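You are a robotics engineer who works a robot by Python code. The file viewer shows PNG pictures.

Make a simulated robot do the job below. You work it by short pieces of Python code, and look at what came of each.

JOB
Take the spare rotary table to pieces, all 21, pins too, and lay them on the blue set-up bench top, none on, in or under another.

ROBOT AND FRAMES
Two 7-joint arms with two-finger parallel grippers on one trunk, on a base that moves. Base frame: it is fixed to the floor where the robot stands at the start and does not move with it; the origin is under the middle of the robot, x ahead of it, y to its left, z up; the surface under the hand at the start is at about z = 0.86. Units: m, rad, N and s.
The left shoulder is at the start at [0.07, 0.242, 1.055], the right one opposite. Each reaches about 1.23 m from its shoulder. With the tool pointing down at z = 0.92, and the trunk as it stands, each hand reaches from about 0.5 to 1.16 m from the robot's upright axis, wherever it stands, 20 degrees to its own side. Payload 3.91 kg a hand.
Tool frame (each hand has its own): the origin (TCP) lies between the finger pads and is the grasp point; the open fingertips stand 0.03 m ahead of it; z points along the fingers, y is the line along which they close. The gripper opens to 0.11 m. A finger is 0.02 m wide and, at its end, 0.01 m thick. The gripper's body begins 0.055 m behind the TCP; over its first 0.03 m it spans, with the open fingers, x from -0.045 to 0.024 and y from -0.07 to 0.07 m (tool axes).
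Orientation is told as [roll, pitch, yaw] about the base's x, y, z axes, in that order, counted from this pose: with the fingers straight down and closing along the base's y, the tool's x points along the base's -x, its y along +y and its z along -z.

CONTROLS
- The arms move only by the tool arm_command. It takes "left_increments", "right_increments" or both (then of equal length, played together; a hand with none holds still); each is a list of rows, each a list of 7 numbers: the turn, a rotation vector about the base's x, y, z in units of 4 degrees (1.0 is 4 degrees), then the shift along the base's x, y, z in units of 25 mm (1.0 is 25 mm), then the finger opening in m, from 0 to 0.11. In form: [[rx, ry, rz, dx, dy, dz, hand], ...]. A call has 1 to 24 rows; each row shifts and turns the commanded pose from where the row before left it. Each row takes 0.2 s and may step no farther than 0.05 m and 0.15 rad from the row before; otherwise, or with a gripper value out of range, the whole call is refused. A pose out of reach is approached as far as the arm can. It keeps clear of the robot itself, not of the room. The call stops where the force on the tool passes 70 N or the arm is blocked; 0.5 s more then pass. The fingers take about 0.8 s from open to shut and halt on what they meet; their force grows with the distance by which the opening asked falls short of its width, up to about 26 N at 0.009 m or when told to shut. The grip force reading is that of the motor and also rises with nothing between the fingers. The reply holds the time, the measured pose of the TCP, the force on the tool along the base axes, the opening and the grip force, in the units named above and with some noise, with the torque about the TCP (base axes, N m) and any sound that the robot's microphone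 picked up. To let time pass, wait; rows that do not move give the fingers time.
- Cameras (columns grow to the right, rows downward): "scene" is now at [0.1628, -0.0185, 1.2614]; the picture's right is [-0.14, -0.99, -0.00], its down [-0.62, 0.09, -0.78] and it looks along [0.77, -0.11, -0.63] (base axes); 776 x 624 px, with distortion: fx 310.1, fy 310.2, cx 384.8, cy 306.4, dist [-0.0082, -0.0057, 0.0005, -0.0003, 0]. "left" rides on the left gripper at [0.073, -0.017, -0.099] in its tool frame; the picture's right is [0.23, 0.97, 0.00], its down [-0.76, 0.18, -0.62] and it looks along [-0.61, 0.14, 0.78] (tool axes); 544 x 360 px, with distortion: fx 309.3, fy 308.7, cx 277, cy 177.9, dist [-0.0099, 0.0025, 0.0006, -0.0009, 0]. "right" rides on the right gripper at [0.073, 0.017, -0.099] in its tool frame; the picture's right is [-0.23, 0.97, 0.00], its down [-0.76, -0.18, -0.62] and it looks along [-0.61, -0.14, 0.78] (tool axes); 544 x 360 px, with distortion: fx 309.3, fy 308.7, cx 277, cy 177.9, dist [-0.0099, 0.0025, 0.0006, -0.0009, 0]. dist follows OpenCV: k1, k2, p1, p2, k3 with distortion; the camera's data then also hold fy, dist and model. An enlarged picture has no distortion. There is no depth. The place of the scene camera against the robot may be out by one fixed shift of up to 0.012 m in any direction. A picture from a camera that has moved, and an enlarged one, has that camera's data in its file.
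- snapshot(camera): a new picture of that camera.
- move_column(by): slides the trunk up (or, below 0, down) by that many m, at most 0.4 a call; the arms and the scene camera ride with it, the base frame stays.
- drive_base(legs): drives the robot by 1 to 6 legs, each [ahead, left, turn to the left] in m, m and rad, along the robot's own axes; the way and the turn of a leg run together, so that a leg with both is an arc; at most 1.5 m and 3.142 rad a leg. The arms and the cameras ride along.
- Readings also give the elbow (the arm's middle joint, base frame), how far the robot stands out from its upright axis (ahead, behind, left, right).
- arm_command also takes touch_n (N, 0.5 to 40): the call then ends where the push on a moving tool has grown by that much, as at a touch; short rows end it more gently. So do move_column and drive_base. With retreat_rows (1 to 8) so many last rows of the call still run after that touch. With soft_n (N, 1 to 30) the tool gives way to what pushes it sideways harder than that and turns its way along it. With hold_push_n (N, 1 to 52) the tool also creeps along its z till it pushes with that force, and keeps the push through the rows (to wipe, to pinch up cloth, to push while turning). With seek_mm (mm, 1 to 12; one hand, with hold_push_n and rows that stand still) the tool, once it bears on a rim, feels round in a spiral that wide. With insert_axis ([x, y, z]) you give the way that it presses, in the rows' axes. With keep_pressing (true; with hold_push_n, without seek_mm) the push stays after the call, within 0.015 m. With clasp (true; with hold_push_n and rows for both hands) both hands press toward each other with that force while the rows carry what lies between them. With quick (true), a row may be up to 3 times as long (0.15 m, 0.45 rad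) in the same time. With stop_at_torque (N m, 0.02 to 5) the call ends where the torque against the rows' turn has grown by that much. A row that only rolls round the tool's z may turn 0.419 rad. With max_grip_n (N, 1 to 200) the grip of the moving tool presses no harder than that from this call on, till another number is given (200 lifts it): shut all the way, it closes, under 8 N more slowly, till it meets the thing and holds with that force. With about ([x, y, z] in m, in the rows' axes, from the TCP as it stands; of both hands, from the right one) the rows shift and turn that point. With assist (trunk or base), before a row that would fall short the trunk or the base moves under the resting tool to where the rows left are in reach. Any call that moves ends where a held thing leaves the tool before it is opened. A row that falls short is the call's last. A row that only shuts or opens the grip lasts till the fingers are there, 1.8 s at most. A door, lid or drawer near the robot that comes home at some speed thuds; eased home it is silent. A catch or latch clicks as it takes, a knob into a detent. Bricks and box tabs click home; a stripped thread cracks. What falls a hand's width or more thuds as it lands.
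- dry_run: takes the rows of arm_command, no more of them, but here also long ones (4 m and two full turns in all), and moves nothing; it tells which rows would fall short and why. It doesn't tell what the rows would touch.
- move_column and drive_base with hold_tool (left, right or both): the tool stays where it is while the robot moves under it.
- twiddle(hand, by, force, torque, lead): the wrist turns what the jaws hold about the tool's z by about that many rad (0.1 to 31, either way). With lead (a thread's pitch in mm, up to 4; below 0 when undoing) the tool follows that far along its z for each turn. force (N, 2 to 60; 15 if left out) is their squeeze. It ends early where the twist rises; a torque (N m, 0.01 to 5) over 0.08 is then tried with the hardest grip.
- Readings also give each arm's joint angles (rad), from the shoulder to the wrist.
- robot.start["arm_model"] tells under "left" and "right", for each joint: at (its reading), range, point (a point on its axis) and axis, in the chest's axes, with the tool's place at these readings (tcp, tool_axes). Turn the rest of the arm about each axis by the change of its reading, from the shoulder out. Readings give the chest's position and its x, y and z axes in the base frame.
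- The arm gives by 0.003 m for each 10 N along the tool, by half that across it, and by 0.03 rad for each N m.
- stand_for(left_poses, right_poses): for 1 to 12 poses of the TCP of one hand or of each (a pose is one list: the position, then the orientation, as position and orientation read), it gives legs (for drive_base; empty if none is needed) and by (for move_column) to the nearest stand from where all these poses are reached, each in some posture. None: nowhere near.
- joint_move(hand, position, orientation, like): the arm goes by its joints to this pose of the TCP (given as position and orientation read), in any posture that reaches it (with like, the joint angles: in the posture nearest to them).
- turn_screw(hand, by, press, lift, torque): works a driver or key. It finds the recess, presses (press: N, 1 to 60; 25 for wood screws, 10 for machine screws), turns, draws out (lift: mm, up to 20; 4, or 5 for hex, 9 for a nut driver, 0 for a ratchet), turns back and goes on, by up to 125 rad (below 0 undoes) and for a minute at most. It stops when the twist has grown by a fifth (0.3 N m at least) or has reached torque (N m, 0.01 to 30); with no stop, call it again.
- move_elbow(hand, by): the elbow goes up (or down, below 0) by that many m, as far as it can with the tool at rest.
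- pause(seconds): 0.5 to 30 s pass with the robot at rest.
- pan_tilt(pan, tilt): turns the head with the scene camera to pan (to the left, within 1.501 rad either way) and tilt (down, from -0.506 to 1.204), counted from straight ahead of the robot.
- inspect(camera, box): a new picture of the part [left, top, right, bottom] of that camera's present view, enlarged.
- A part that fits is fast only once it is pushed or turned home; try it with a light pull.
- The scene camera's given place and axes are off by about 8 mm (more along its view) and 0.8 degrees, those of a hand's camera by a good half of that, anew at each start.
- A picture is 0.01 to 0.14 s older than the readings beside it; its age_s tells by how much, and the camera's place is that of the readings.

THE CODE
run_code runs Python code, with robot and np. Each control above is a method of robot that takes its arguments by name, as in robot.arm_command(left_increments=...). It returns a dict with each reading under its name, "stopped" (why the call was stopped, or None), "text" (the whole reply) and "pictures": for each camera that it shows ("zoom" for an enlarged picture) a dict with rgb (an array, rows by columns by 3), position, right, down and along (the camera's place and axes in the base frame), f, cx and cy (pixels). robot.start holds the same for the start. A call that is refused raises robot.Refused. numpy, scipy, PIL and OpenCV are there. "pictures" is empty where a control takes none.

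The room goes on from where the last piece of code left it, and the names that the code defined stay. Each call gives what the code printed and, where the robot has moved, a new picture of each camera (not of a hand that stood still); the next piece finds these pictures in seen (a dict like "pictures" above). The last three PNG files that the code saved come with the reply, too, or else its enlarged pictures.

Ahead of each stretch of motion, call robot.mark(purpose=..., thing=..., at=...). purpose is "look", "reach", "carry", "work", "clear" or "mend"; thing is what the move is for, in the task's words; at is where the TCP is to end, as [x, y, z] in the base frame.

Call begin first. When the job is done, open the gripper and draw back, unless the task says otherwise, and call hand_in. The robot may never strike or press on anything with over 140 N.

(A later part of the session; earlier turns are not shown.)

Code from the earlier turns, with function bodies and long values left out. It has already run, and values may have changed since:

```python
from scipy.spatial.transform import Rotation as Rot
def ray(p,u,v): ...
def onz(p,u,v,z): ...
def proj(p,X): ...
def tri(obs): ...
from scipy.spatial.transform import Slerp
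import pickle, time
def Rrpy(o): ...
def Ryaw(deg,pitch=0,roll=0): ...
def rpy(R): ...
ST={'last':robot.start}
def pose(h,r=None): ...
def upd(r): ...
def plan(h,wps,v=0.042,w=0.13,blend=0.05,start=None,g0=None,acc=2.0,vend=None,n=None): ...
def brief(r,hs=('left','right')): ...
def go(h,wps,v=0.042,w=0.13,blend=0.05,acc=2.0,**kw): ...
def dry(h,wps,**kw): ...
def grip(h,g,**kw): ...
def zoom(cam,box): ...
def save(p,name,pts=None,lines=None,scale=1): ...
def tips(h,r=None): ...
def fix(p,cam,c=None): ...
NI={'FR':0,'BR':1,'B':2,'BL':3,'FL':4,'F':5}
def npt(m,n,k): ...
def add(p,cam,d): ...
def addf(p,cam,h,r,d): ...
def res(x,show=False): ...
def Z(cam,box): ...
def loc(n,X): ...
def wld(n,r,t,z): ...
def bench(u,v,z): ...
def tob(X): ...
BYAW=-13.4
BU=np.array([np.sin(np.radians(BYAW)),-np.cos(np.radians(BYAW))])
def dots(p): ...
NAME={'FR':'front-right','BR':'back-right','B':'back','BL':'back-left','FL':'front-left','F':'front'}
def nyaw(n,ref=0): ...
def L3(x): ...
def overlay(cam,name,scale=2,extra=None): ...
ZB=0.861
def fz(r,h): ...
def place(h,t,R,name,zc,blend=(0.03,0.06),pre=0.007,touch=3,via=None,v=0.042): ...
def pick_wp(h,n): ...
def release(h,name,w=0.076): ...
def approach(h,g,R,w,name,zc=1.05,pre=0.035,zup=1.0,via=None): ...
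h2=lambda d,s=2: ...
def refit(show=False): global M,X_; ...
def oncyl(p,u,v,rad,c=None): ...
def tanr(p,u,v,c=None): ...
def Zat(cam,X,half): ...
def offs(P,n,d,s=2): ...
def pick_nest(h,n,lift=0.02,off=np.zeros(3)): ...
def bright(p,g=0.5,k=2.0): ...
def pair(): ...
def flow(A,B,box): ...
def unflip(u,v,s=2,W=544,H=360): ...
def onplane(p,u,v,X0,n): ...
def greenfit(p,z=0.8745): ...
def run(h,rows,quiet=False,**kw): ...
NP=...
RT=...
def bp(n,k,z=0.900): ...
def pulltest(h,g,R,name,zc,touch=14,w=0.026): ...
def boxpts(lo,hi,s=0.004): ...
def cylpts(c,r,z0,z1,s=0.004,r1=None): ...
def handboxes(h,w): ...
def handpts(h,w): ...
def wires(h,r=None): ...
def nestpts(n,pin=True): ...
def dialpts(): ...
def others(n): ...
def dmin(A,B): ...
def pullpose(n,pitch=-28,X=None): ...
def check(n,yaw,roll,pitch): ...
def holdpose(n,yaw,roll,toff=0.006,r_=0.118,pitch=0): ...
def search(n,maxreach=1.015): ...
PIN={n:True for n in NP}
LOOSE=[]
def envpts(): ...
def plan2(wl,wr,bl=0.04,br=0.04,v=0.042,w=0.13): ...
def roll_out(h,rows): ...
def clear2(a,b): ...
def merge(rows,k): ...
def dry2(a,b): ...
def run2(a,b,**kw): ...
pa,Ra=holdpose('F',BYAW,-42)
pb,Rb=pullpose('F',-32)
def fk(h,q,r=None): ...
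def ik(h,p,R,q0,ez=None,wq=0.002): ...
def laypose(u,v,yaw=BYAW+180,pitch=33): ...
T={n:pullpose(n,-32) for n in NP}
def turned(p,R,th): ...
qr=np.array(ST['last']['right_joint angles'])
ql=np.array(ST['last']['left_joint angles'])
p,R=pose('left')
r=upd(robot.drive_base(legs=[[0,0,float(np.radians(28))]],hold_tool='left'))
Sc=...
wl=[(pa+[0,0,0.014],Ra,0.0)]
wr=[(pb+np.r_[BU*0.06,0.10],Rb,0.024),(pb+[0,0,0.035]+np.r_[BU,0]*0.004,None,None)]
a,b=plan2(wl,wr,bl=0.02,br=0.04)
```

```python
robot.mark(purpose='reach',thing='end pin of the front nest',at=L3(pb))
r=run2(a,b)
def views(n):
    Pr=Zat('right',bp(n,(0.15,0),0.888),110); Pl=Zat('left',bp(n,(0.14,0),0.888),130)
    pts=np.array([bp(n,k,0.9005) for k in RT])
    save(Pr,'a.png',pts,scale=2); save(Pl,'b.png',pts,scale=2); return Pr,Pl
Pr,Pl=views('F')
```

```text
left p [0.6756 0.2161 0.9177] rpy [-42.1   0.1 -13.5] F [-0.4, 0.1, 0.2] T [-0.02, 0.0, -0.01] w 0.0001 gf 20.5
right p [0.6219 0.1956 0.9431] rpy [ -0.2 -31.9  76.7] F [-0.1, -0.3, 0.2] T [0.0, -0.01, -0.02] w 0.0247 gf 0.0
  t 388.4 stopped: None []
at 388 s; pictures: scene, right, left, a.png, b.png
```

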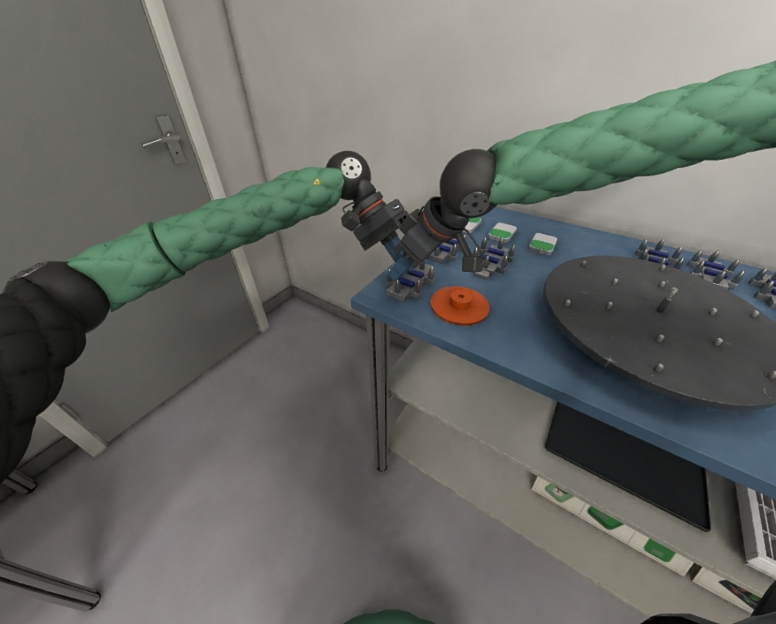

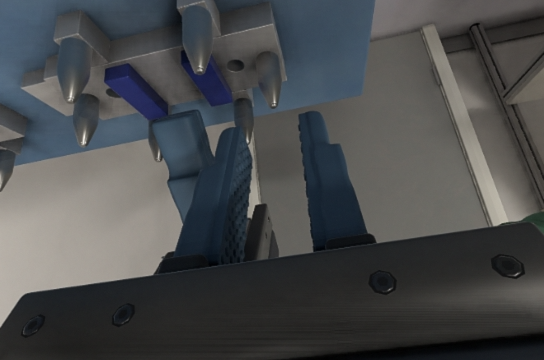

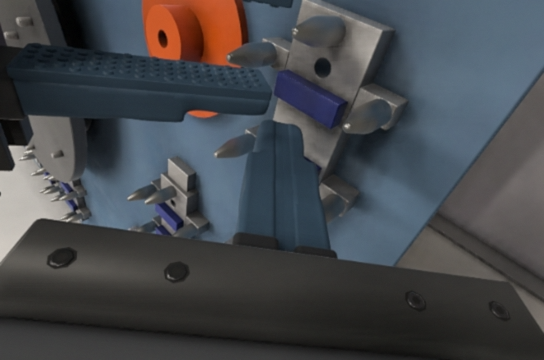

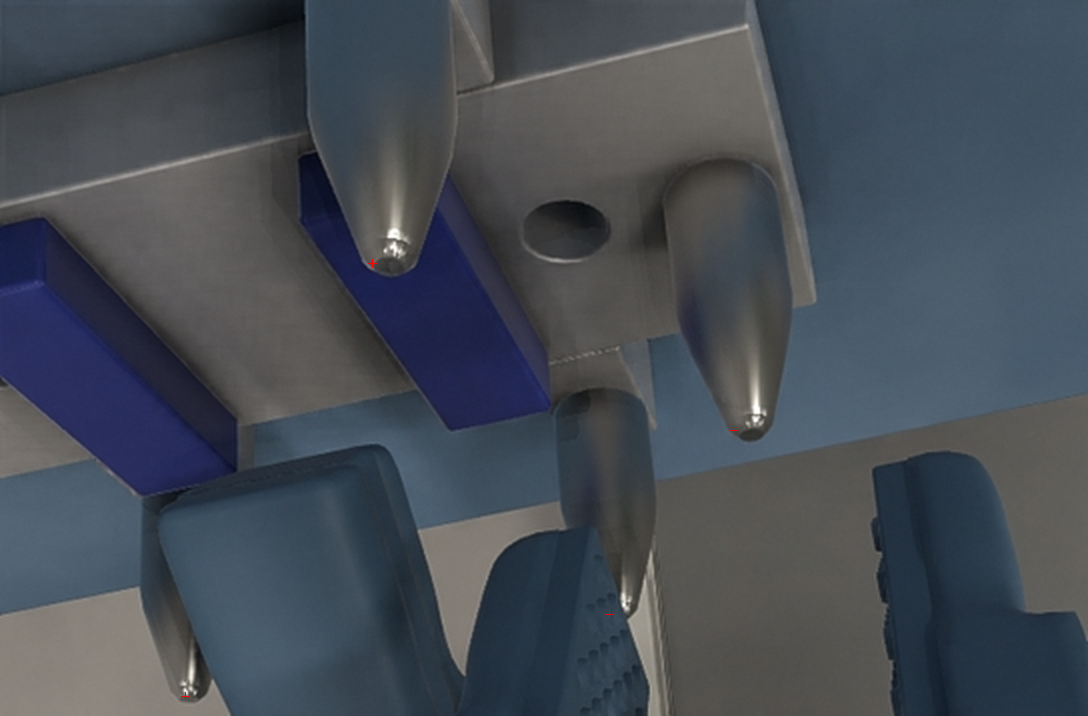

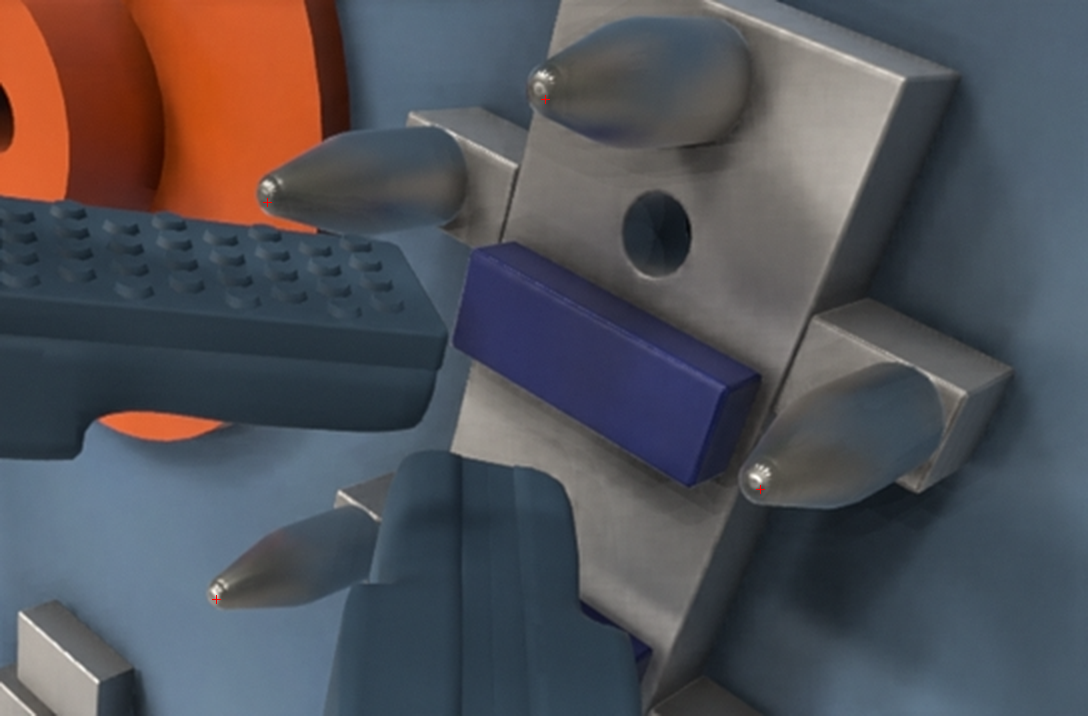

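```python
s2=lambda u,v:((u+0.5)/2-0.5,(v+0.5)/2-0.5)
X,e=tri([(Pr,*s2(752,428)),(Pl,*s2(540,89))]); print(X,e,bp('F','O'))
NP['F']=(NP['F'][0]+(X-bp('F','O'))[:2],NP['F'][1])
def grip_and_hold(n,roll=-42,yaw=BYAW,press=0.006):
    pa,Ra=holdpose(n,yaw,roll); pb,Rb=pullpose(n,-32)
    robot.mark(purpose='reach',thing='end pin of the %s nest'%NAME[n],at=L3(pb))
    a,b=plan2([(pa+[0,0,0.004],Ra,0.0)],[(pb+[0,0,0.02],Rb,0.024),(pb,None,0.022)],br=0.008,v=0.012)
    r=run2(a,b)
    if r['stopped'] or max(np.linalg.norm(r['right_force']),np.linalg.norm(r['left_force']))>4: raise RuntimeError('contact')
    r=grip('right',0.0)
    if not 0.008<r['right_gripper_width']<0.0135: raise RuntimeError('width')
    ST['pin']=(pose('right'),bp(n,'O',ZB+0.013))
    p,_=pose('left'); robot.mark(purpose='work',thing='%s nest, held down'%NAME[n],at=L3(pa))
    r=go('left',[(np.r_[p[:2],pa[2]-press],None,None)],v=0.003,acc=0,quiet=True); brief(r); return r
r=grip_and_hold('F')
```

```text
[0.6227 0.2086 0.901 ] [0.0005302862450009403, 0.0005302862450006391] [0.624  0.2086 0.9   ]
left p [0.6779 0.2136 0.9058] rpy [-41.8  -0.1 -13.5] F [-0.5, -0.4, 0.2] T [-0.01, -0.02, 0.02] w 0.0001 gf 20.5
right p [0.6193 0.1954 0.9053] rpy [  0.4 -32.1  76.3] F [-0.4, -0.1, 0.9] T [0.01, -0.02, -0.02] w 0.0221 gf 0.0
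  t 390.1 stopped: None []
right p [0.6197 0.1956 0.9049] rpy [  0.4 -32.1  76.3] F [0.7, 0.1, 0.3] T [0.03, 0.0, 0.0] w 0.0105 gf 26.4
  t 390.8 stopped: None []
left p [0.6769 0.2142 0.9032] rpy [-42.   -0.2 -13.3] F [0.0, -0.9, 11.4] T [-0.18, 0.06, 0.0] w 0.0001 gf 20.5
right p [0.6196 0.1956 0.9048] rpy [  0.2 -32.2  76.3] F [1.2, 0.8, -0.5] T [0.01, -0.1, 0.0] w 0.0105 gf 26.0
  t 391.5 stopped: None []
at 392 s; pictures: scene, right, left
```

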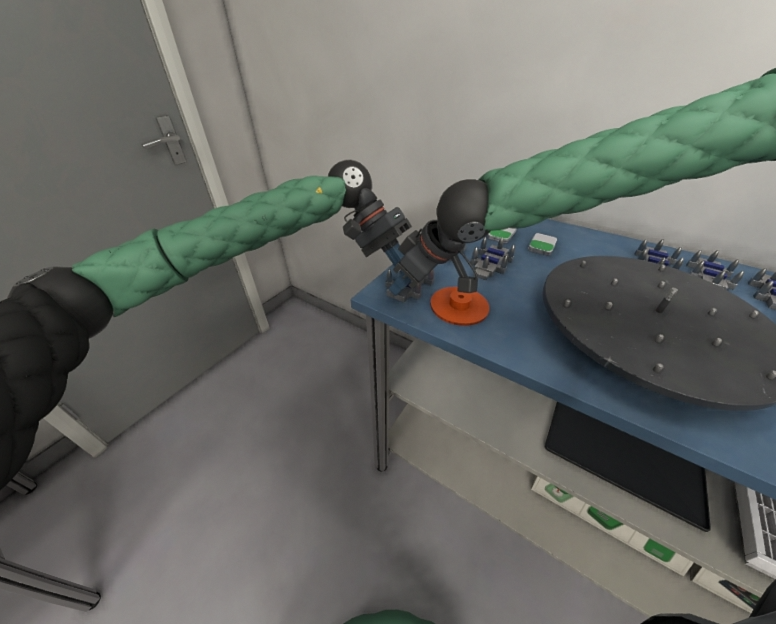

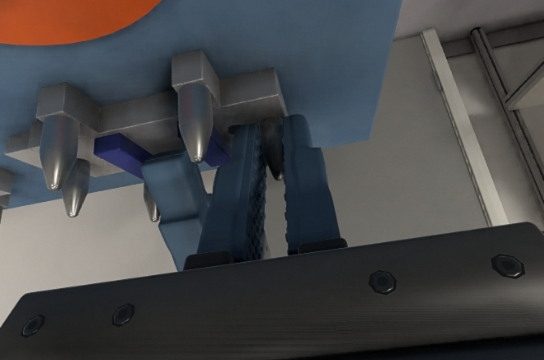

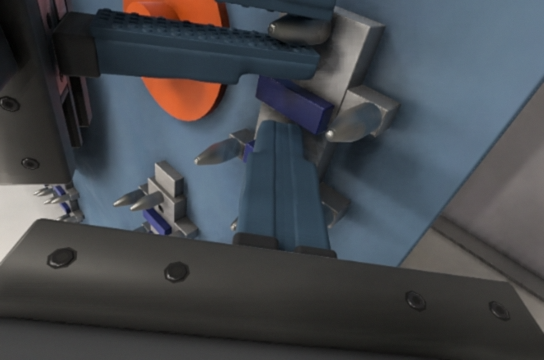

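```python
def pull(n,extra=0.006,up=0.022,k=9):
    p,_=pose('right'); robot.mark(purpose='work',thing='end pin of the %s nest'%NAME[n],at=L3(p+[0,0,up]))
    a=[[0,0,0,0,0,-extra/3/0.025 if i<3 else 0,0.0] for i in range(k+1)]
    b=[[0,0,0,0,0,0 if i==0 else up/k/0.025,0.0] for i in range(k+1)]
    return run2(a,b)
r=pull('F'); print(r['text'])
p,R=pose('right'); W=Zat('right',p+R@[0.004,0,0.03],70); save(bright(W,0.7,1.4),'a.png',scale=2)
W2=Zat('left',bp('F','O',0.885),90); save(bright(W2,0.7,1.4),'b.png',scale=2)
```

```text
left p [0.6769 0.2145 0.9029] rpy [-42.7  -0.3 -13.4] F [-2.0, -3.9, 27.0] T [-0.4, 0.18, 0.03] w 0.0001 gf 20.3
right p [0.6185 0.1962 0.9263] rpy [  0.3 -32.3  76.3] F [-0.9, -0.1, -0.8] T [-0.02, 0.0, 0.05] w 0.0105 gf 25.7
  t 393.8 stopped: None ['heard: pop']
time_s: 393.8
left_position: [0.6769, 0.2145, 0.9029]
left_orientation: [-0.745, -0.006, -0.234]
left_force: [-2.0, -3.9, 27.0]
left_wrist_torque: [-0.4, 0.18, 0.03]
left_gripper_width: 0.0001
left_grip_force: 20.3
left_joint angles: [1.365, 0.393, -1.306, 1.66, -1.105, 1.393, -2.642]
left_elbow: [0.3102, 0.6375, 0.9565]
right_position: [0.6185, 0.1962, 0.9263]
right_orientation: [0.005, -0.563, 1.331]
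right_force: [-0.9, -0.1, -0.8]
right_wrist_torque: [-0.02, 0.0, 0.05]
right_gripper_width: 0.0105
right_grip_force: 25.7
right_joint angles: [-0.906, 2.297, 0.895, 2.293, 1.468, -0.695, 0.621]
right_elbow: [0.6353, -0.3723, 1.2693]
left joints allow a turn about the tool's z of: [0.349, -6.283]
right joints allow a turn about the tool's z of: [2.443, -3.665]
trunk travel left (down, up): [-0.496, 0.444]
robot x, y, heading: [-0.0008, -0.005, 0.492]
stands out: [0.853, 0.27, 0.501, 0.724]
chest position: [0.0073, 0.0019, 1.0518]
chest axes: [[0.8813, 0.4725, -0.0073], [-0.4725, 0.8814, 0.0016], [0.0072, 0.0021, 1.0]]
head pan, tilt: [-0.14, 0.672]
heard: pop
at 394 s; pictures: scene, right, a.png, b.png
```

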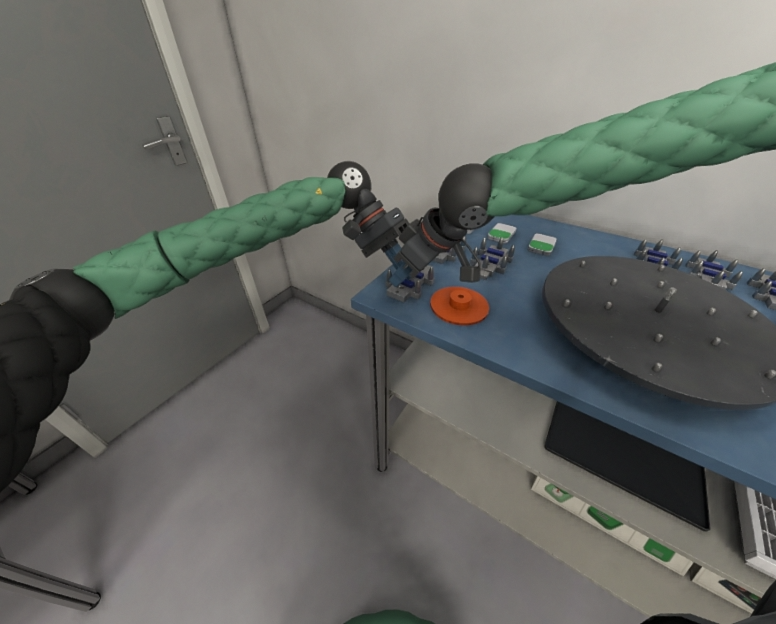

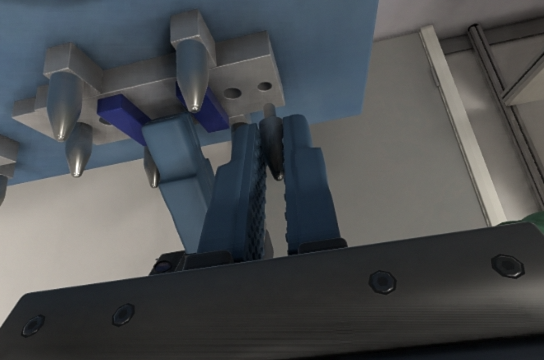

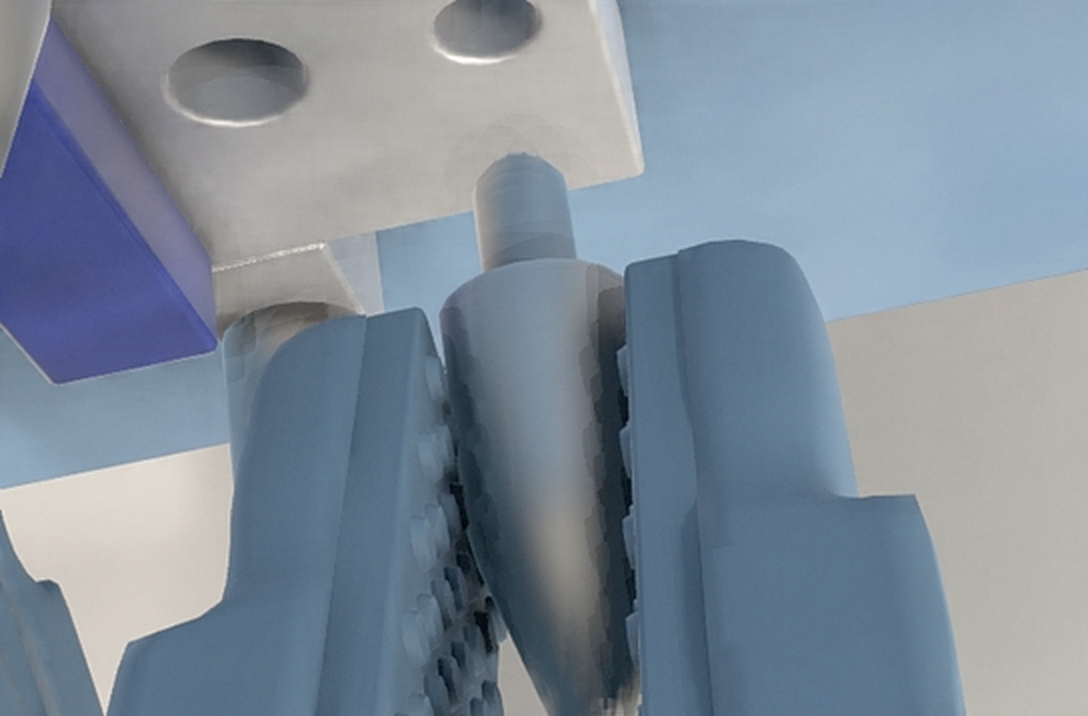

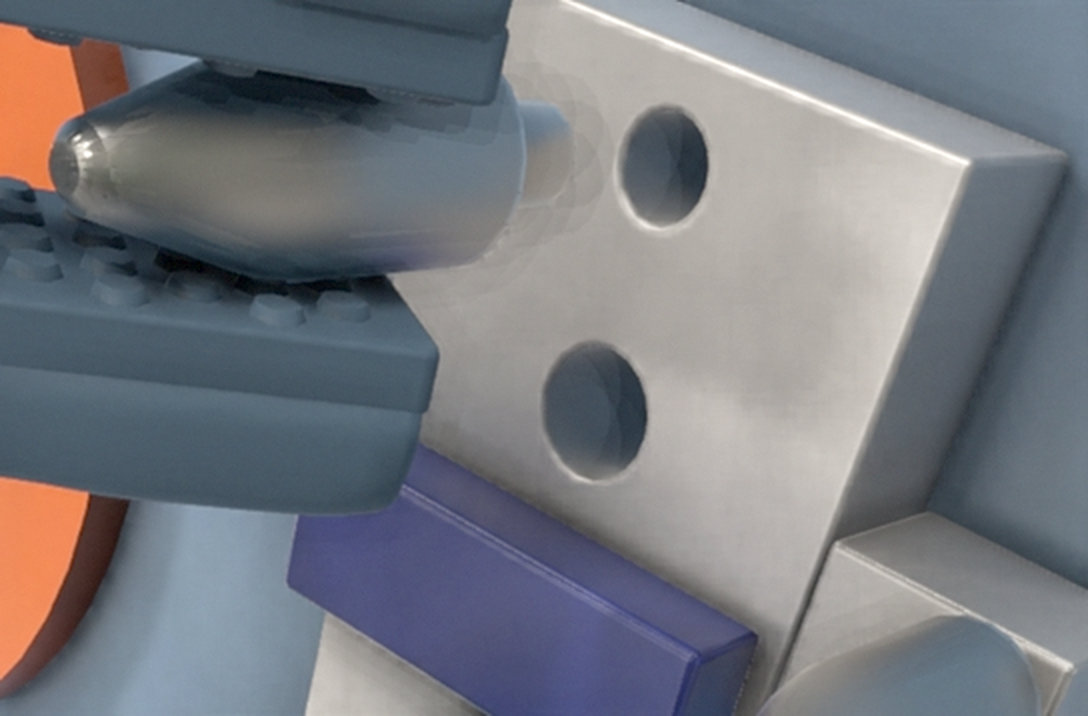

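```python
def pin_in_tool():
    (p,R),S=ST['pin']; Q=np.vstack([cylpts((0,0),0.003,-0.009,0,0.001),cylpts((0,0),0.006,0,0.014,0.001),cylpts((0,0),0.006,0.014,0.027,0.001,0.002)])+S
    return (Q-p)@R,(S+[0,0,0.007]-p)@R
def lay_pose(u,v,yaw=BYAW+180,pitch=33):
    R=Ryaw(yaw,pitch); Q,c=pin_in_tool(); F,_=handpts('right',0.0105)
    zp=(Q@R.T)[:,2].min(); zf=(F@R.T)[:,2].min(); p=bench(u,v,0)-R@c; p[2]=ZB-min(zp,zf); print('pin low',zp,'finger low',zf,'centre above bench',(p+R@c)[2]-ZB)
    return p,R
def carry_pin(n,u,v,nxt=None,nyaw_=BYAW,zc=1.0,leftvia=None,go_=True):
    PIN[n]=False
    pt,Rt=lay_pose(u,v); pr,Rr=pose('right'); pl,Rl=pose('left')
    mid=Slerp([0,1],Rot.from_matrix([Rr,Rt]))
    wr=[(np.r_[pr[:2]+BU*0.05,zc],None,None),(np.r_[pt[:2],zc-0.01],Rt,None),(pt+[0,0,0.008],None,None)]
    if nxt:
        pa,Ra=holdpose(nxt,nyaw_,-42)
        wl=[(np.r_[pl[:2],0.965],None,None)]+(leftvia or [])+[(np.r_[pa[:2],0.965],Ra,None),(pa+[0,0,0.018],None,None)]
    else: wl=[(np.r_[pl[:2],0.965],None,None)]+leftvia
    a,b=plan2(wl,wr,bl=0.02,br=[0.04,0.05]); o=clear2(a,b); ok=dry2(a,b); ST['lay']=(pt,Rt)
    if not ok or o[2].min()<8 or o[1].min()<5: raise RuntimeError('plan')
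    if not go_: return
    robot.mark(purpose='carry',thing='end pin of the %s nest'%NAME[n],at=L3(pt))
    r=run2(a,b)
    if r['stopped']: raise RuntimeError(r['stopped'])
    p,_=pose('right'); r=go('right',[(np.r_[p[:2],pt[2]-0.005],None,None)],v=0.0025,acc=0,touch_n=2.5); print('aimed',pt[2]); return r
carry_pin('F',0.34,0.50,'FL',go_=False)
```

```text
pin low -0.031576619772277936 finger low -0.030606507388512987 centre above bench 0.009442975411845578
left-env  [ 3  7 20 30 40 42 37 35 35 36 41 37 35 35 36 41 42 33 22 14 11]
right-env [21 31 61 75 82 83 87 72 69 64 64 67 75 89 84 85 85 77 47 31 26]
hands     [27 38 56 60 66 77 90 97 99 99 99 99 99 99 99 99 99 99 99 99 99]
21 every row is in reach
at 394 s; pictures: scene
```

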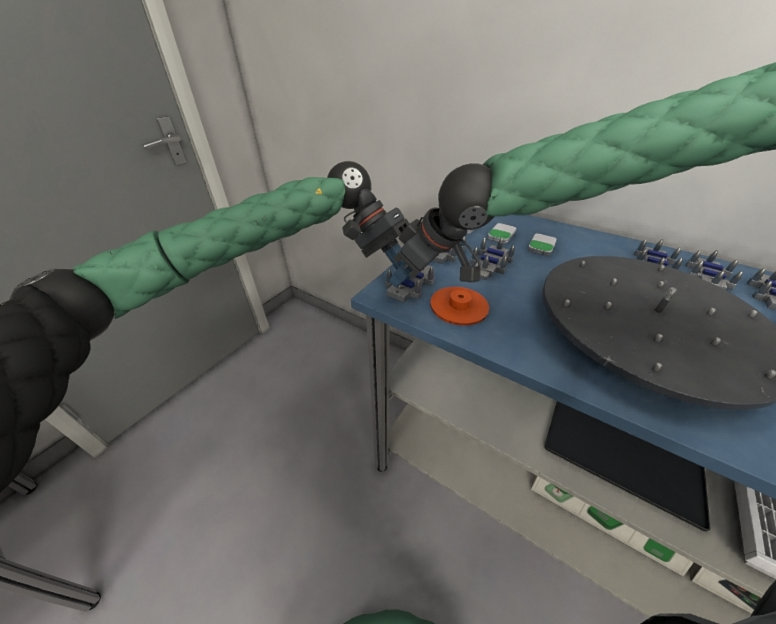

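```python
def carry_pin(n,u,v,nxt=None,nyaw_=BYAW,zc=1.0,leftvia=None,go_=True,lyaw=BYAW+180):
    PIN[n]=False
    pt,Rt=lay_pose(u,v,lyaw); pr,Rr=pose('right'); pl,Rl=pose('left')
    wr=[(np.r_[pr[:2]+BU*0.05,zc],None,None),(np.r_[pt[:2],zc-0.01],Rt,None),(pt+[0,0,0.008],None,None)]
    if nxt:
        pa,Ra=holdpose(nxt,nyaw_,-42)
        wl=[(np.r_[pl[:2],0.965],None,None)]+(leftvia or [])+[(np.r_[pa[:2],0.965],Ra,None),(pa+[0,0,0.02],None,None)]
    else: wl=[(np.r_[pl[:2],0.965],None,None)]+leftvia
    a,b=plan2(wl,wr,bl=0.02,br=[0.04,0.05]); o=clear2(a,b); ok=dry2(a,b); ST['lay']=(pt,Rt)
    if not ok or o[2].min()<8 or o[1].min()<5: raise RuntimeError('plan')
    if not go_: return
    dz=max(0,ST['last']['left_force'][2])/2200
    for i in (0,1): a[i][5]+=dz/2/0.025
    robot.mark(purpose='carry',thing='end pin of the %s nest'%NAME[n],at=L3(pt))
    r=run2(a,b)
    if r['stopped']: raise RuntimeError(r['stopped'])
    p,_=pose('right'); r=go('right',[(np.r_[p[:2],pt[2]-0.005],None,None)],v=0.0025,acc=0,touch_n=2.5); print('aimed',pt[2]); return r
r=carry_pin('F',0.34,0.50,'FL')
p,R=pose('right'); W=Zat('right',p+R@[0.004,0,0.03],70); save(bright(W,0.7,1.4),'a.png',scale=1.5)
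W2=Zat('scene',bench(0.34,0.5,0.875),25); save(W2,'b.png')
```

```text
pin low -0.031576619772277936 finger low -0.030606507388512987 centre above bench 0.009442975411845578
left-env  [ 3  7 20 29 40 42 37 35 35 36 41 37 35 35 36 40 42 34 24 16 13]
right-env [21 31 61 75 82 83 87 72 69 64 64 67 75 89 84 85 85 77 47 31 26]
hands     [27 38 56 60 66 77 91 98 99 99 99 99 99 99 99 99 99 99 99 99 99]
21 every row is in reach
left p [0.8439 0.1745 0.9234] rpy [-41.4   0.4 -13.5] F [-0.3, 0.0, 0.1] T [0.01, 0.03, 0.02] w 0.0001 gf 20.5
right p [ 0.9777 -0.1499  0.9018] rpy [ -0.3  33.1 166.6] F [0.6, -0.5, -1.0] T [-0.01, -0.01, 0.01] w 0.0105 gf 26.1
  t 399.0 stopped: None []
right p [ 0.9753 -0.1487  0.8911] rpy [ -0.3  33.1 166.7] F [0.9, 0.0, 1.1] T [-0.02, 0.01, -0.01] w 0.0105 gf 26.0
  t 400.8 stopped: stopped in row 6 (right hand): the force on the tool changed by as much as was asked; the commanded pose now lies on the row's line, as far along as the tool got []
aimed 0.892576619772278
at 401 s; pictures: scene, right, left, a.png, b.png
```

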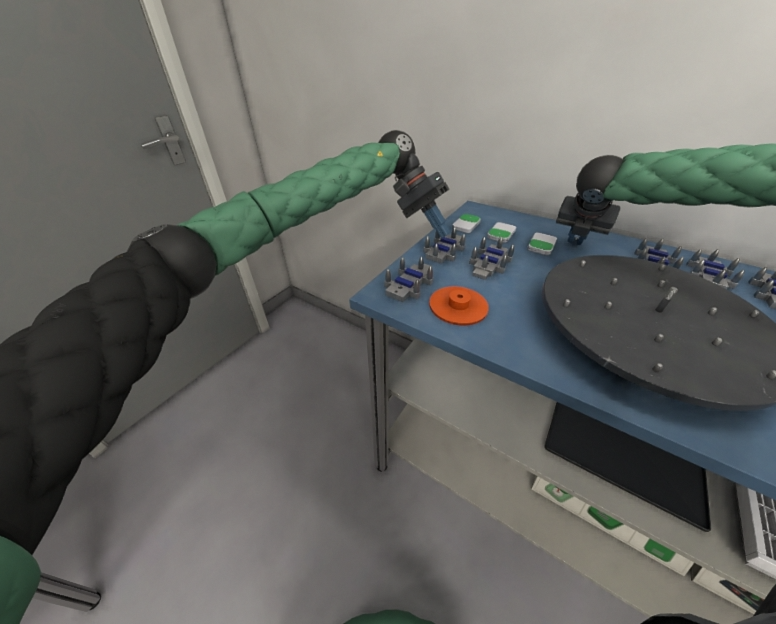

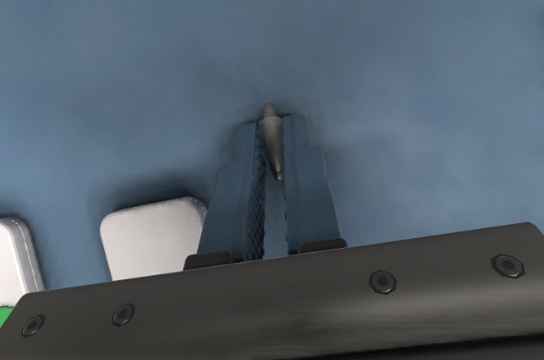

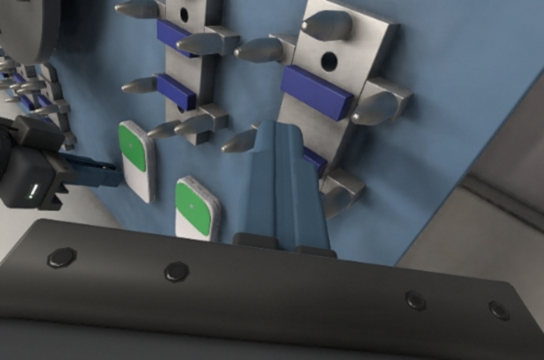

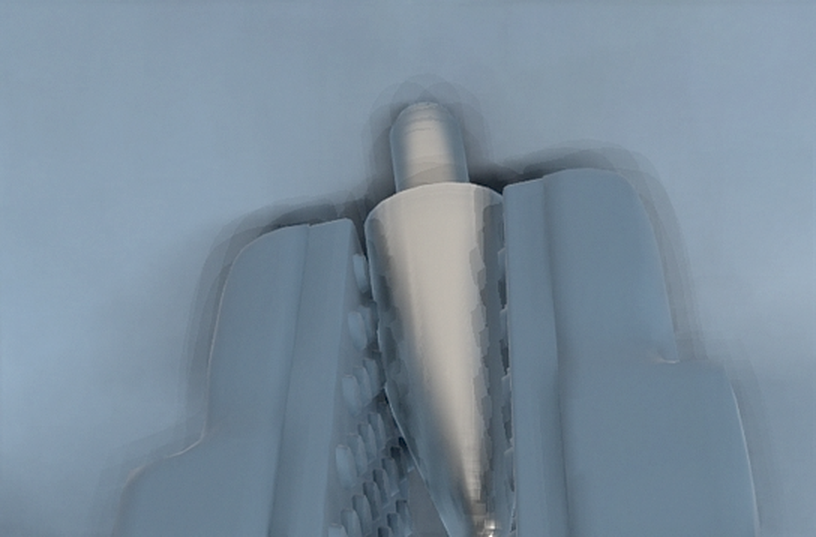

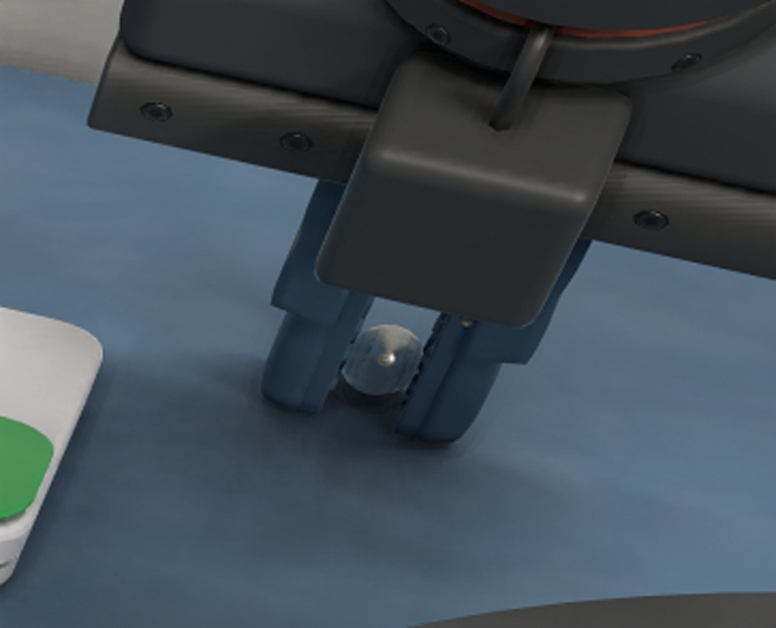

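```python
def drop_pin(n):
    p,R=pose('right'); robot.mark(purpose='clear',thing='end pin of the %s nest'%NAME[n],at=L3(p+[0,0,0.08]))
    r=run('right',[[0,0,0,0,0,0.02,0.0155],[0,0,0,0,0,0,0.0155],[0,0,0,0,0,0,0.0155],[0,0,0,0,0,0,0.025]])
    Wa=Zat('right',p+R@[0.0,0,0.03],70); time.sleep(1.0); Wb=Zat('right',p+R@[0.0,0,0.03],70)
    save(np.hstack([bright(Wa,0.7,1.4),bright(Wb,0.7,1.4)]),'a.png',scale=1.2); LOOSE.append(p+R@[0.002,0,0.025]); return r
r=drop_pin('F')
```

```text
right p [ 0.977  -0.1503  0.8909] rpy [ -0.2  32.8 166.7] F [0.3, 0.4, 0.2] T [-0.02, -0.02, 0.01] w 0.0246 gf 0.1
  t 402.1 stopped: None []
at 402 s; pictures: scene, right, a.png
```

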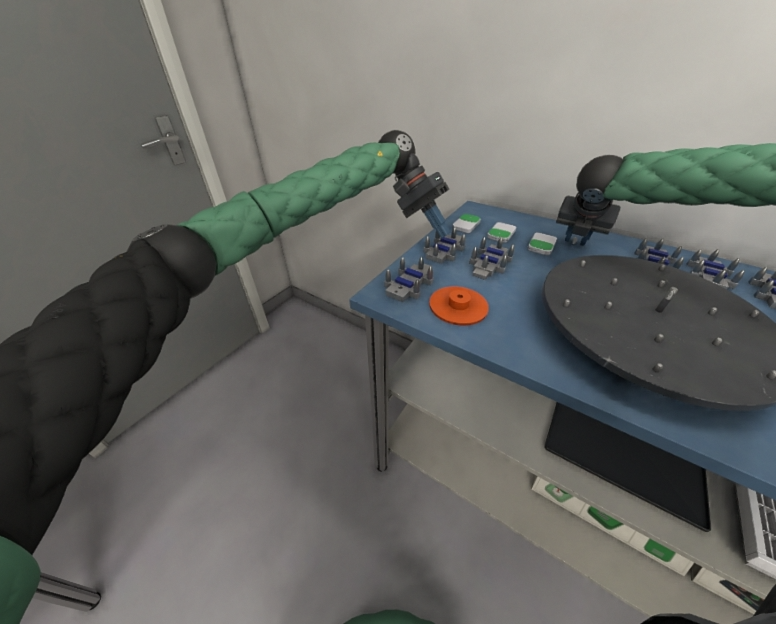

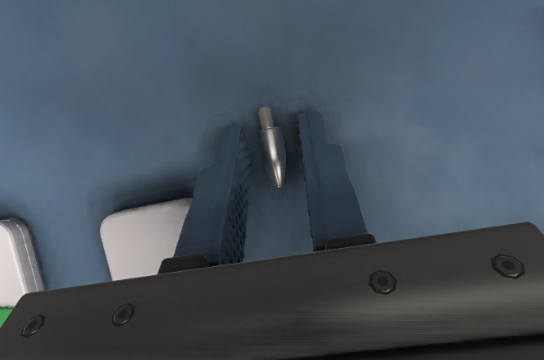

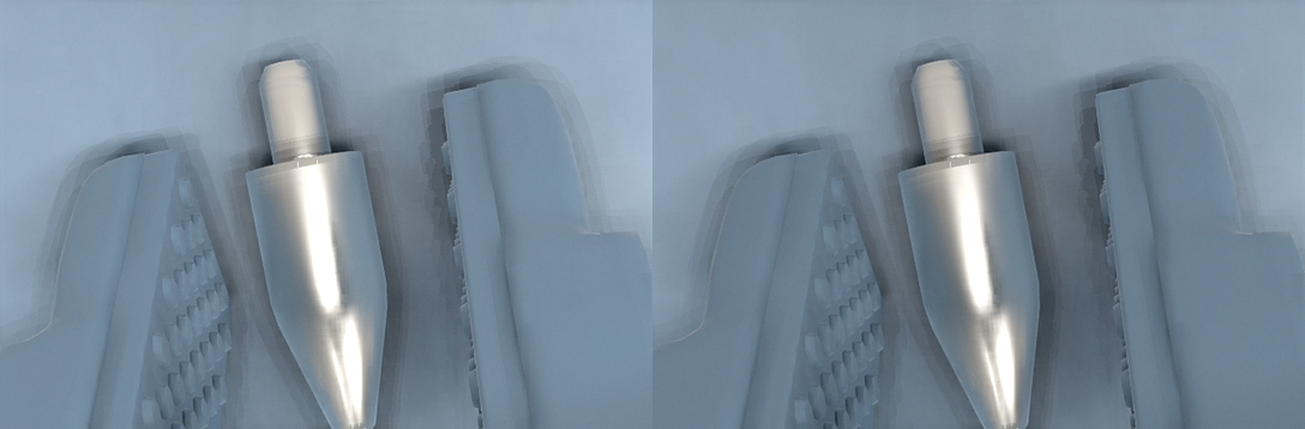

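```python
def to_pin(n,zc=1.0):
    pb,Rb=pullpose(n,-32); pr,Rr=pose('right')
    wr=[(np.r_[pr[:2],zc-0.02],None,None),(np.r_[pb[:2]+BU*0.055,zc+0.01],Rb,0.024),(pb+[0,0,0.035]+np.r_[BU,0]*0.004,None,None)]
    b=plan('right',wr,blend=[0.04,0.04]); o=clear2(None,b); ok=dry2(None,b)
    if not ok or o[2].min()<8 or o[1,3:].min()<8: raise RuntimeError('plan')
    robot.mark(purpose='reach',thing='end pin of the %s nest'%NAME[n],at=L3(pb))
    r=run('right',b)
    if r['stopped']: raise RuntimeError(r['stopped'])
    return views(n)
Pr,Pl=to_pin('FL')
```

```text
left-env  [14 14 14 14 14 14 14 14 14 14 14 14 14 14 14 14 14 14 14 14 14]
right-env [ 1 27 65 75 79 78 77 79 84 70 62 62 65 70 71 73 74 72 41 24 16]
hands     [99 99 99 99 99 99 99 99 99 99 99 99 99 99 94 81 68 58 36 17 15]
21 every row is in reach
right p [0.7854 0.1527 0.9426] rpy [  0.1 -31.7  76.4] F [0.2, -0.6, 0.7] T [0.01, -0.01, 0.01] w 0.0246 gf 0.0
  t 406.9 stopped: None []
at 407 s; pictures: scene, right, a.png, b.png
```

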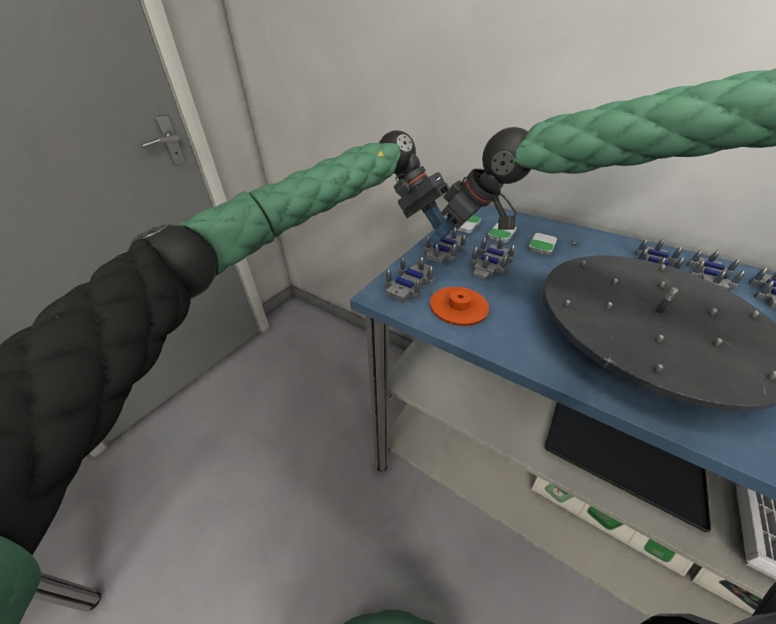

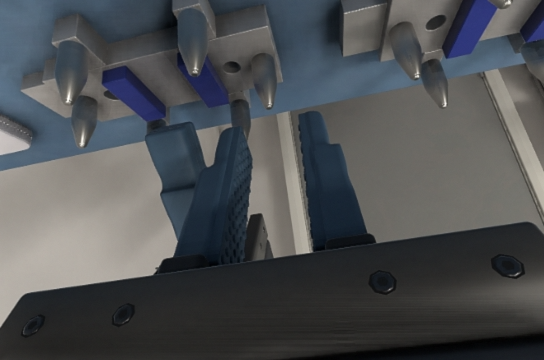

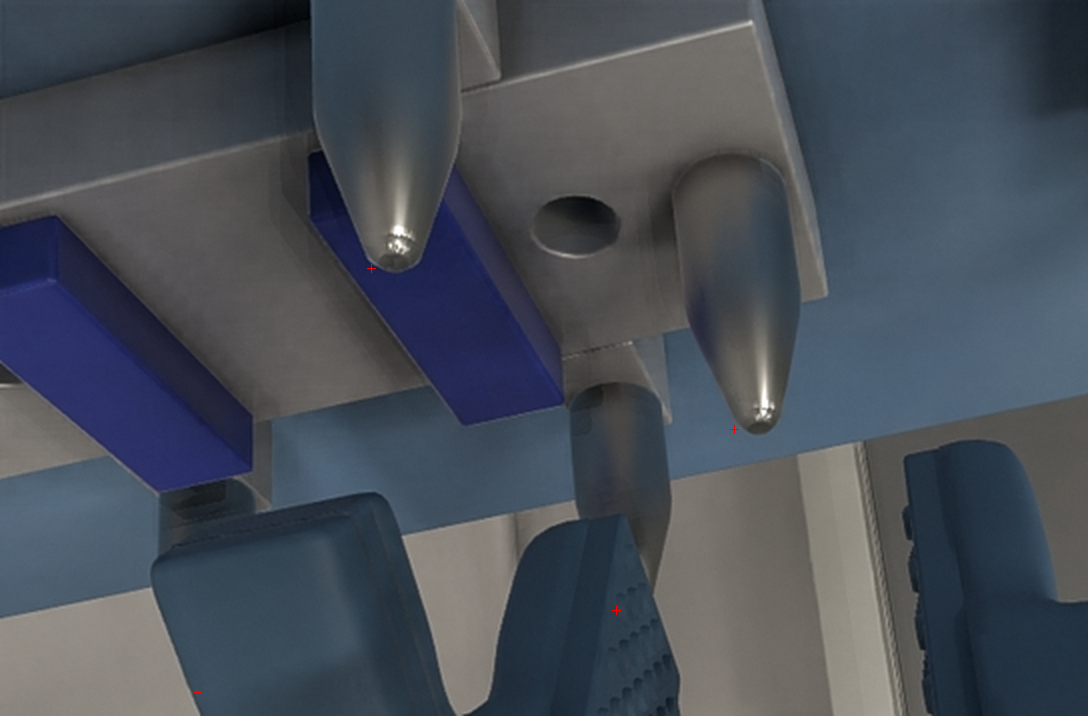

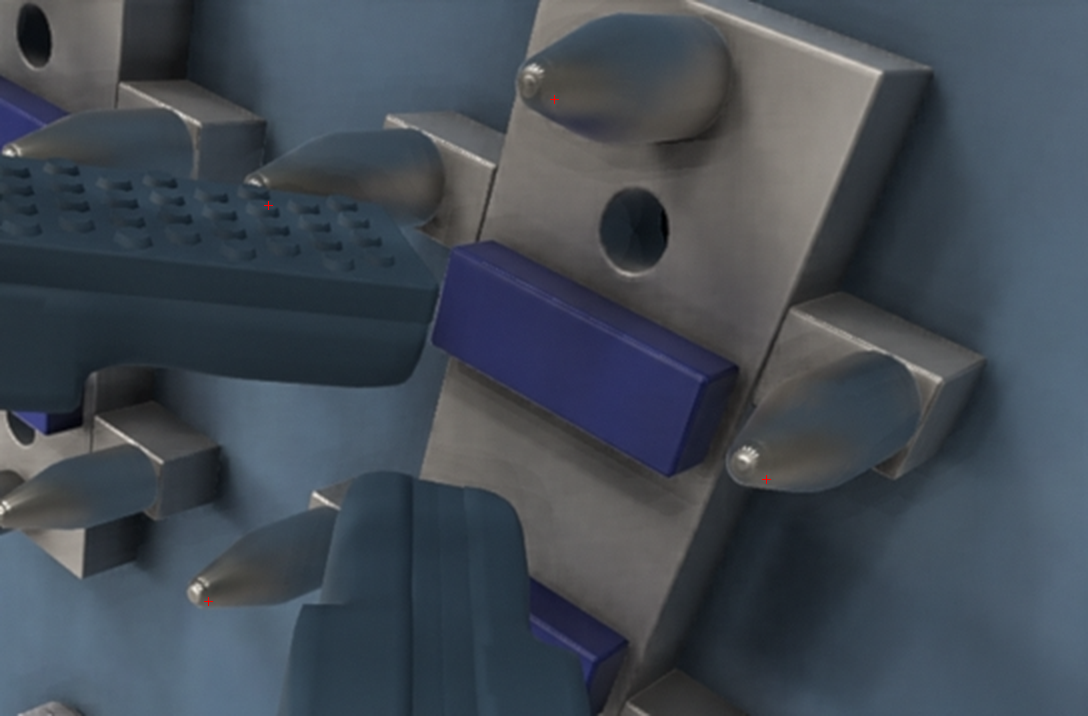

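```python
def trim(n,uvr,uvl=None):
    if uvl: X,e=tri([(Pr,*s2(*uvr)),(Pl,*s2(*uvl))])
    else: X,e=onz(Pr,*s2(*uvr),0.9008),None
    d=(X-bp(n,'O'))[:2]; print(X,e,d); assert np.linalg.norm(d)<0.008
    NP[n]=(NP[n][0]+d,NP[n][1])
trim('FL',(760,423),(530,82))
r=grip_and_hold('FL'); assert r['left_force'][2]>5
r=pull('FL')
p,R=pose('right'); W=Zat('right',p+R@[0.004,0,0.03],80); save(bright(W,0.7,1.4),'a.png',scale=1.5)
```

```text
[0.7871 0.1661 0.9019] [0.0010317636560070714, 0.0010317636560071679] [-0.0023 -0.0015]
left p [0.8407 0.1723 0.9086] rpy [-41.9   0.2 -13.6] F [-0.7, 0.2, 0.3] T [0.01, 0.01, 0.02] w 0.0001 gf 20.6
right p [0.7842 0.1559 0.9042] rpy [  0.1 -32.   76.5] F [0.4, 0.3, -0.4] T [0.02, 0.01, 0.0] w 0.0231 gf 0.0
  t 408.6 stopped: None []
right p [0.7845 0.1562 0.9046] rpy [  0.2 -32.   76.5] F [-0.2, -0.3, 0.8] T [0.0, 0.06, 0.02] w 0.0107 gf 26.3
  t 409.1 stopped: None []
left p [0.8388 0.1723 0.9029] rpy [-42.2   0.1 -13.6] F [0.1, -1.2, 13.8] T [-0.24, 0.07, -0.01] w 0.0001 gf 20.7
right p [0.7844 0.1562 0.9045] rpy [  0.1 -32.   76.5] F [2.0, 1.0, 0.1] T [-0.01, -0.06, -0.03] w 0.0106 gf 25.8
  t 410.1 stopped: None []
left p [0.839  0.1727 0.9026] rpy [-42.7   0.1 -13.6] F [-8.4, -2.2, 27.8] T [-0.44, 0.28, 0.02] w 0.0001 gf 20.3
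right p [0.7842 0.1535 0.9255] rpy [  0.2 -32.   76.5] F [1.1, 0.3, 1.0] T [0.02, -0.04, -0.04] w 0.0106 gf 25.6
  t 413.2 stopped: None ['heard: pop']
at 413 s; pictures: scene, right, left, a.png
```

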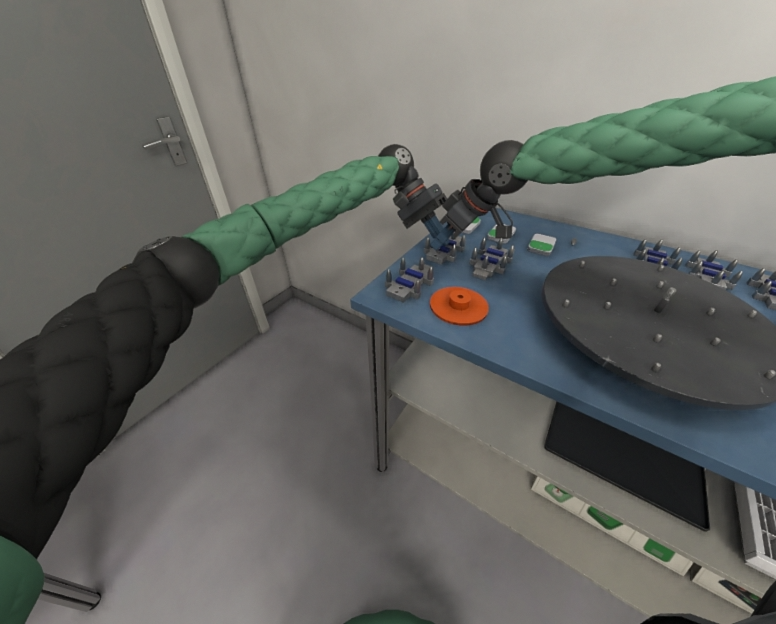

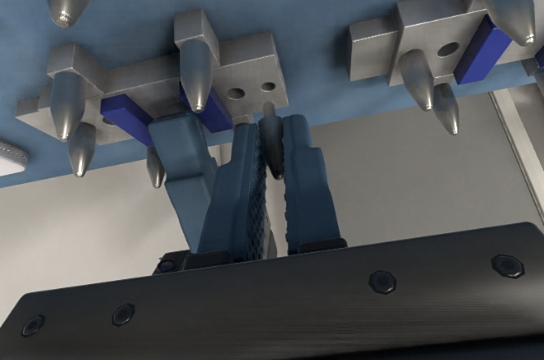

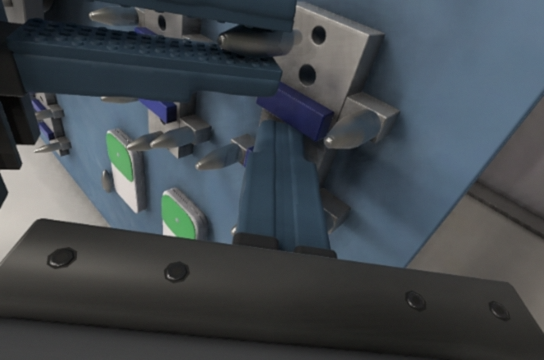

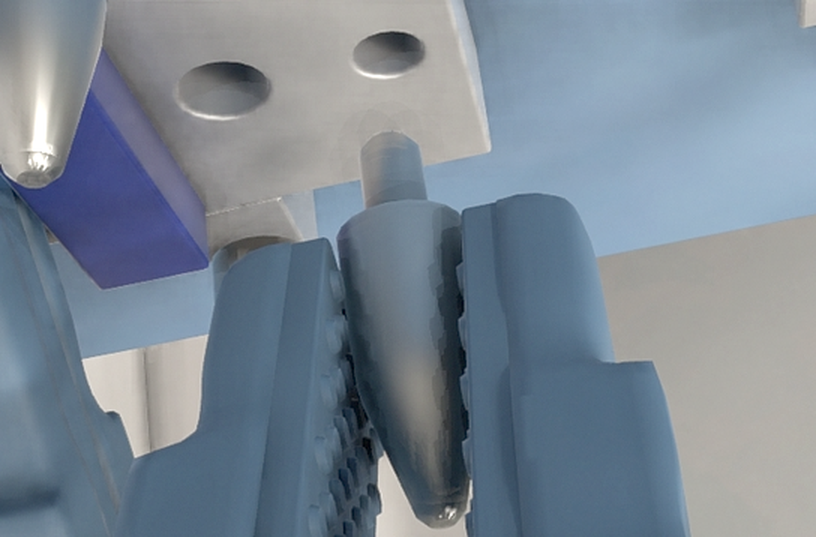

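```python
r=carry_pin('FL',0.383,0.50,'BL')
assert r['stopped'] and abs(r['right_position'][2]-ST['lay'][0][2])<0.004
r=drop_pin('FL'); import shutil; shutil.copy('a.png','c.png')
Pr,Pl=to_pin('BL')
```

```text
pin low -0.028730387324584487 finger low -0.030606507388512987 centre above bench 0.011345691880612407
left-env  [ 2  4 14 22 30 40 46 42 38 37 38 41 38 37 38 40 38 29 22 16 13]
right-env [20 30 60 66 67 70 70 63 64 68 81 88 85 87 89 90 84 75 39 15 13]
hands     [27 36 59 67 76 84 90 88 88 89 92 96 99 99 99 99 99 99 99 99 99]
21 every row is in reach
left p [0.8294 0.0606 0.9214] rpy [-41.5  -0.2 -12.9] F [0.0, -0.1, -0.2] T [0.02, 0.0, -0.01] w 0.0001 gf 20.3
right p [ 0.9649 -0.1907  0.8986] rpy [ -0.5  32.9 166.2] F [0.7, 0.7, -0.6] T [-0.01, 0.0, -0.01] w 0.0106 gf 26.2
  t 417.8 stopped: None []
right p [ 0.9661 -0.1896  0.8904] rpy [ -0.5  32.8 166.3] F [0.1, -0.1, 1.0] T [-0.04, 0.02, 0.03] w 0.0106 gf 25.8
  t 419.4 stopped: stopped in row 5 (right hand): the force on the tool changed by as much as was asked; the commanded pose now lies on the row's line, as far along as the tool got []
aimed 0.891606507388513
right p [ 0.9664 -0.1909  0.8925] rpy [  0.   33.  166.4] F [0.7, 0.0, 0.0] T [0.01, 0.0, -0.01] w 0.0249 gf 0.1
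  t 421.2 stopped: None []
left-env  [12 12 12 12 12 12 12 12 12 12 12 12 12 12 12 12 12 12 12 12 12]
right-env [ 0 29 67 73 77 82 88 88 86 86 87 86 86 88 91 86 80 73 41 24 16]
hands     [99 99 99 99 99 99 99 99 99 99 99 99 99 99 93 80 69 59 36 16 15]
21 every row is in reach
right p [0.8697 0.0159 0.9406] rpy [ -0.4 -32.1  76.5] F [0.6, -0.2, 0.3] T [0.0, -0.01, -0.02] w 0.0249 gf 0.0
  t 425.9 stopped: None []
at 426 s; pictures: scene, right, left, c.png, a.png, b.png
```

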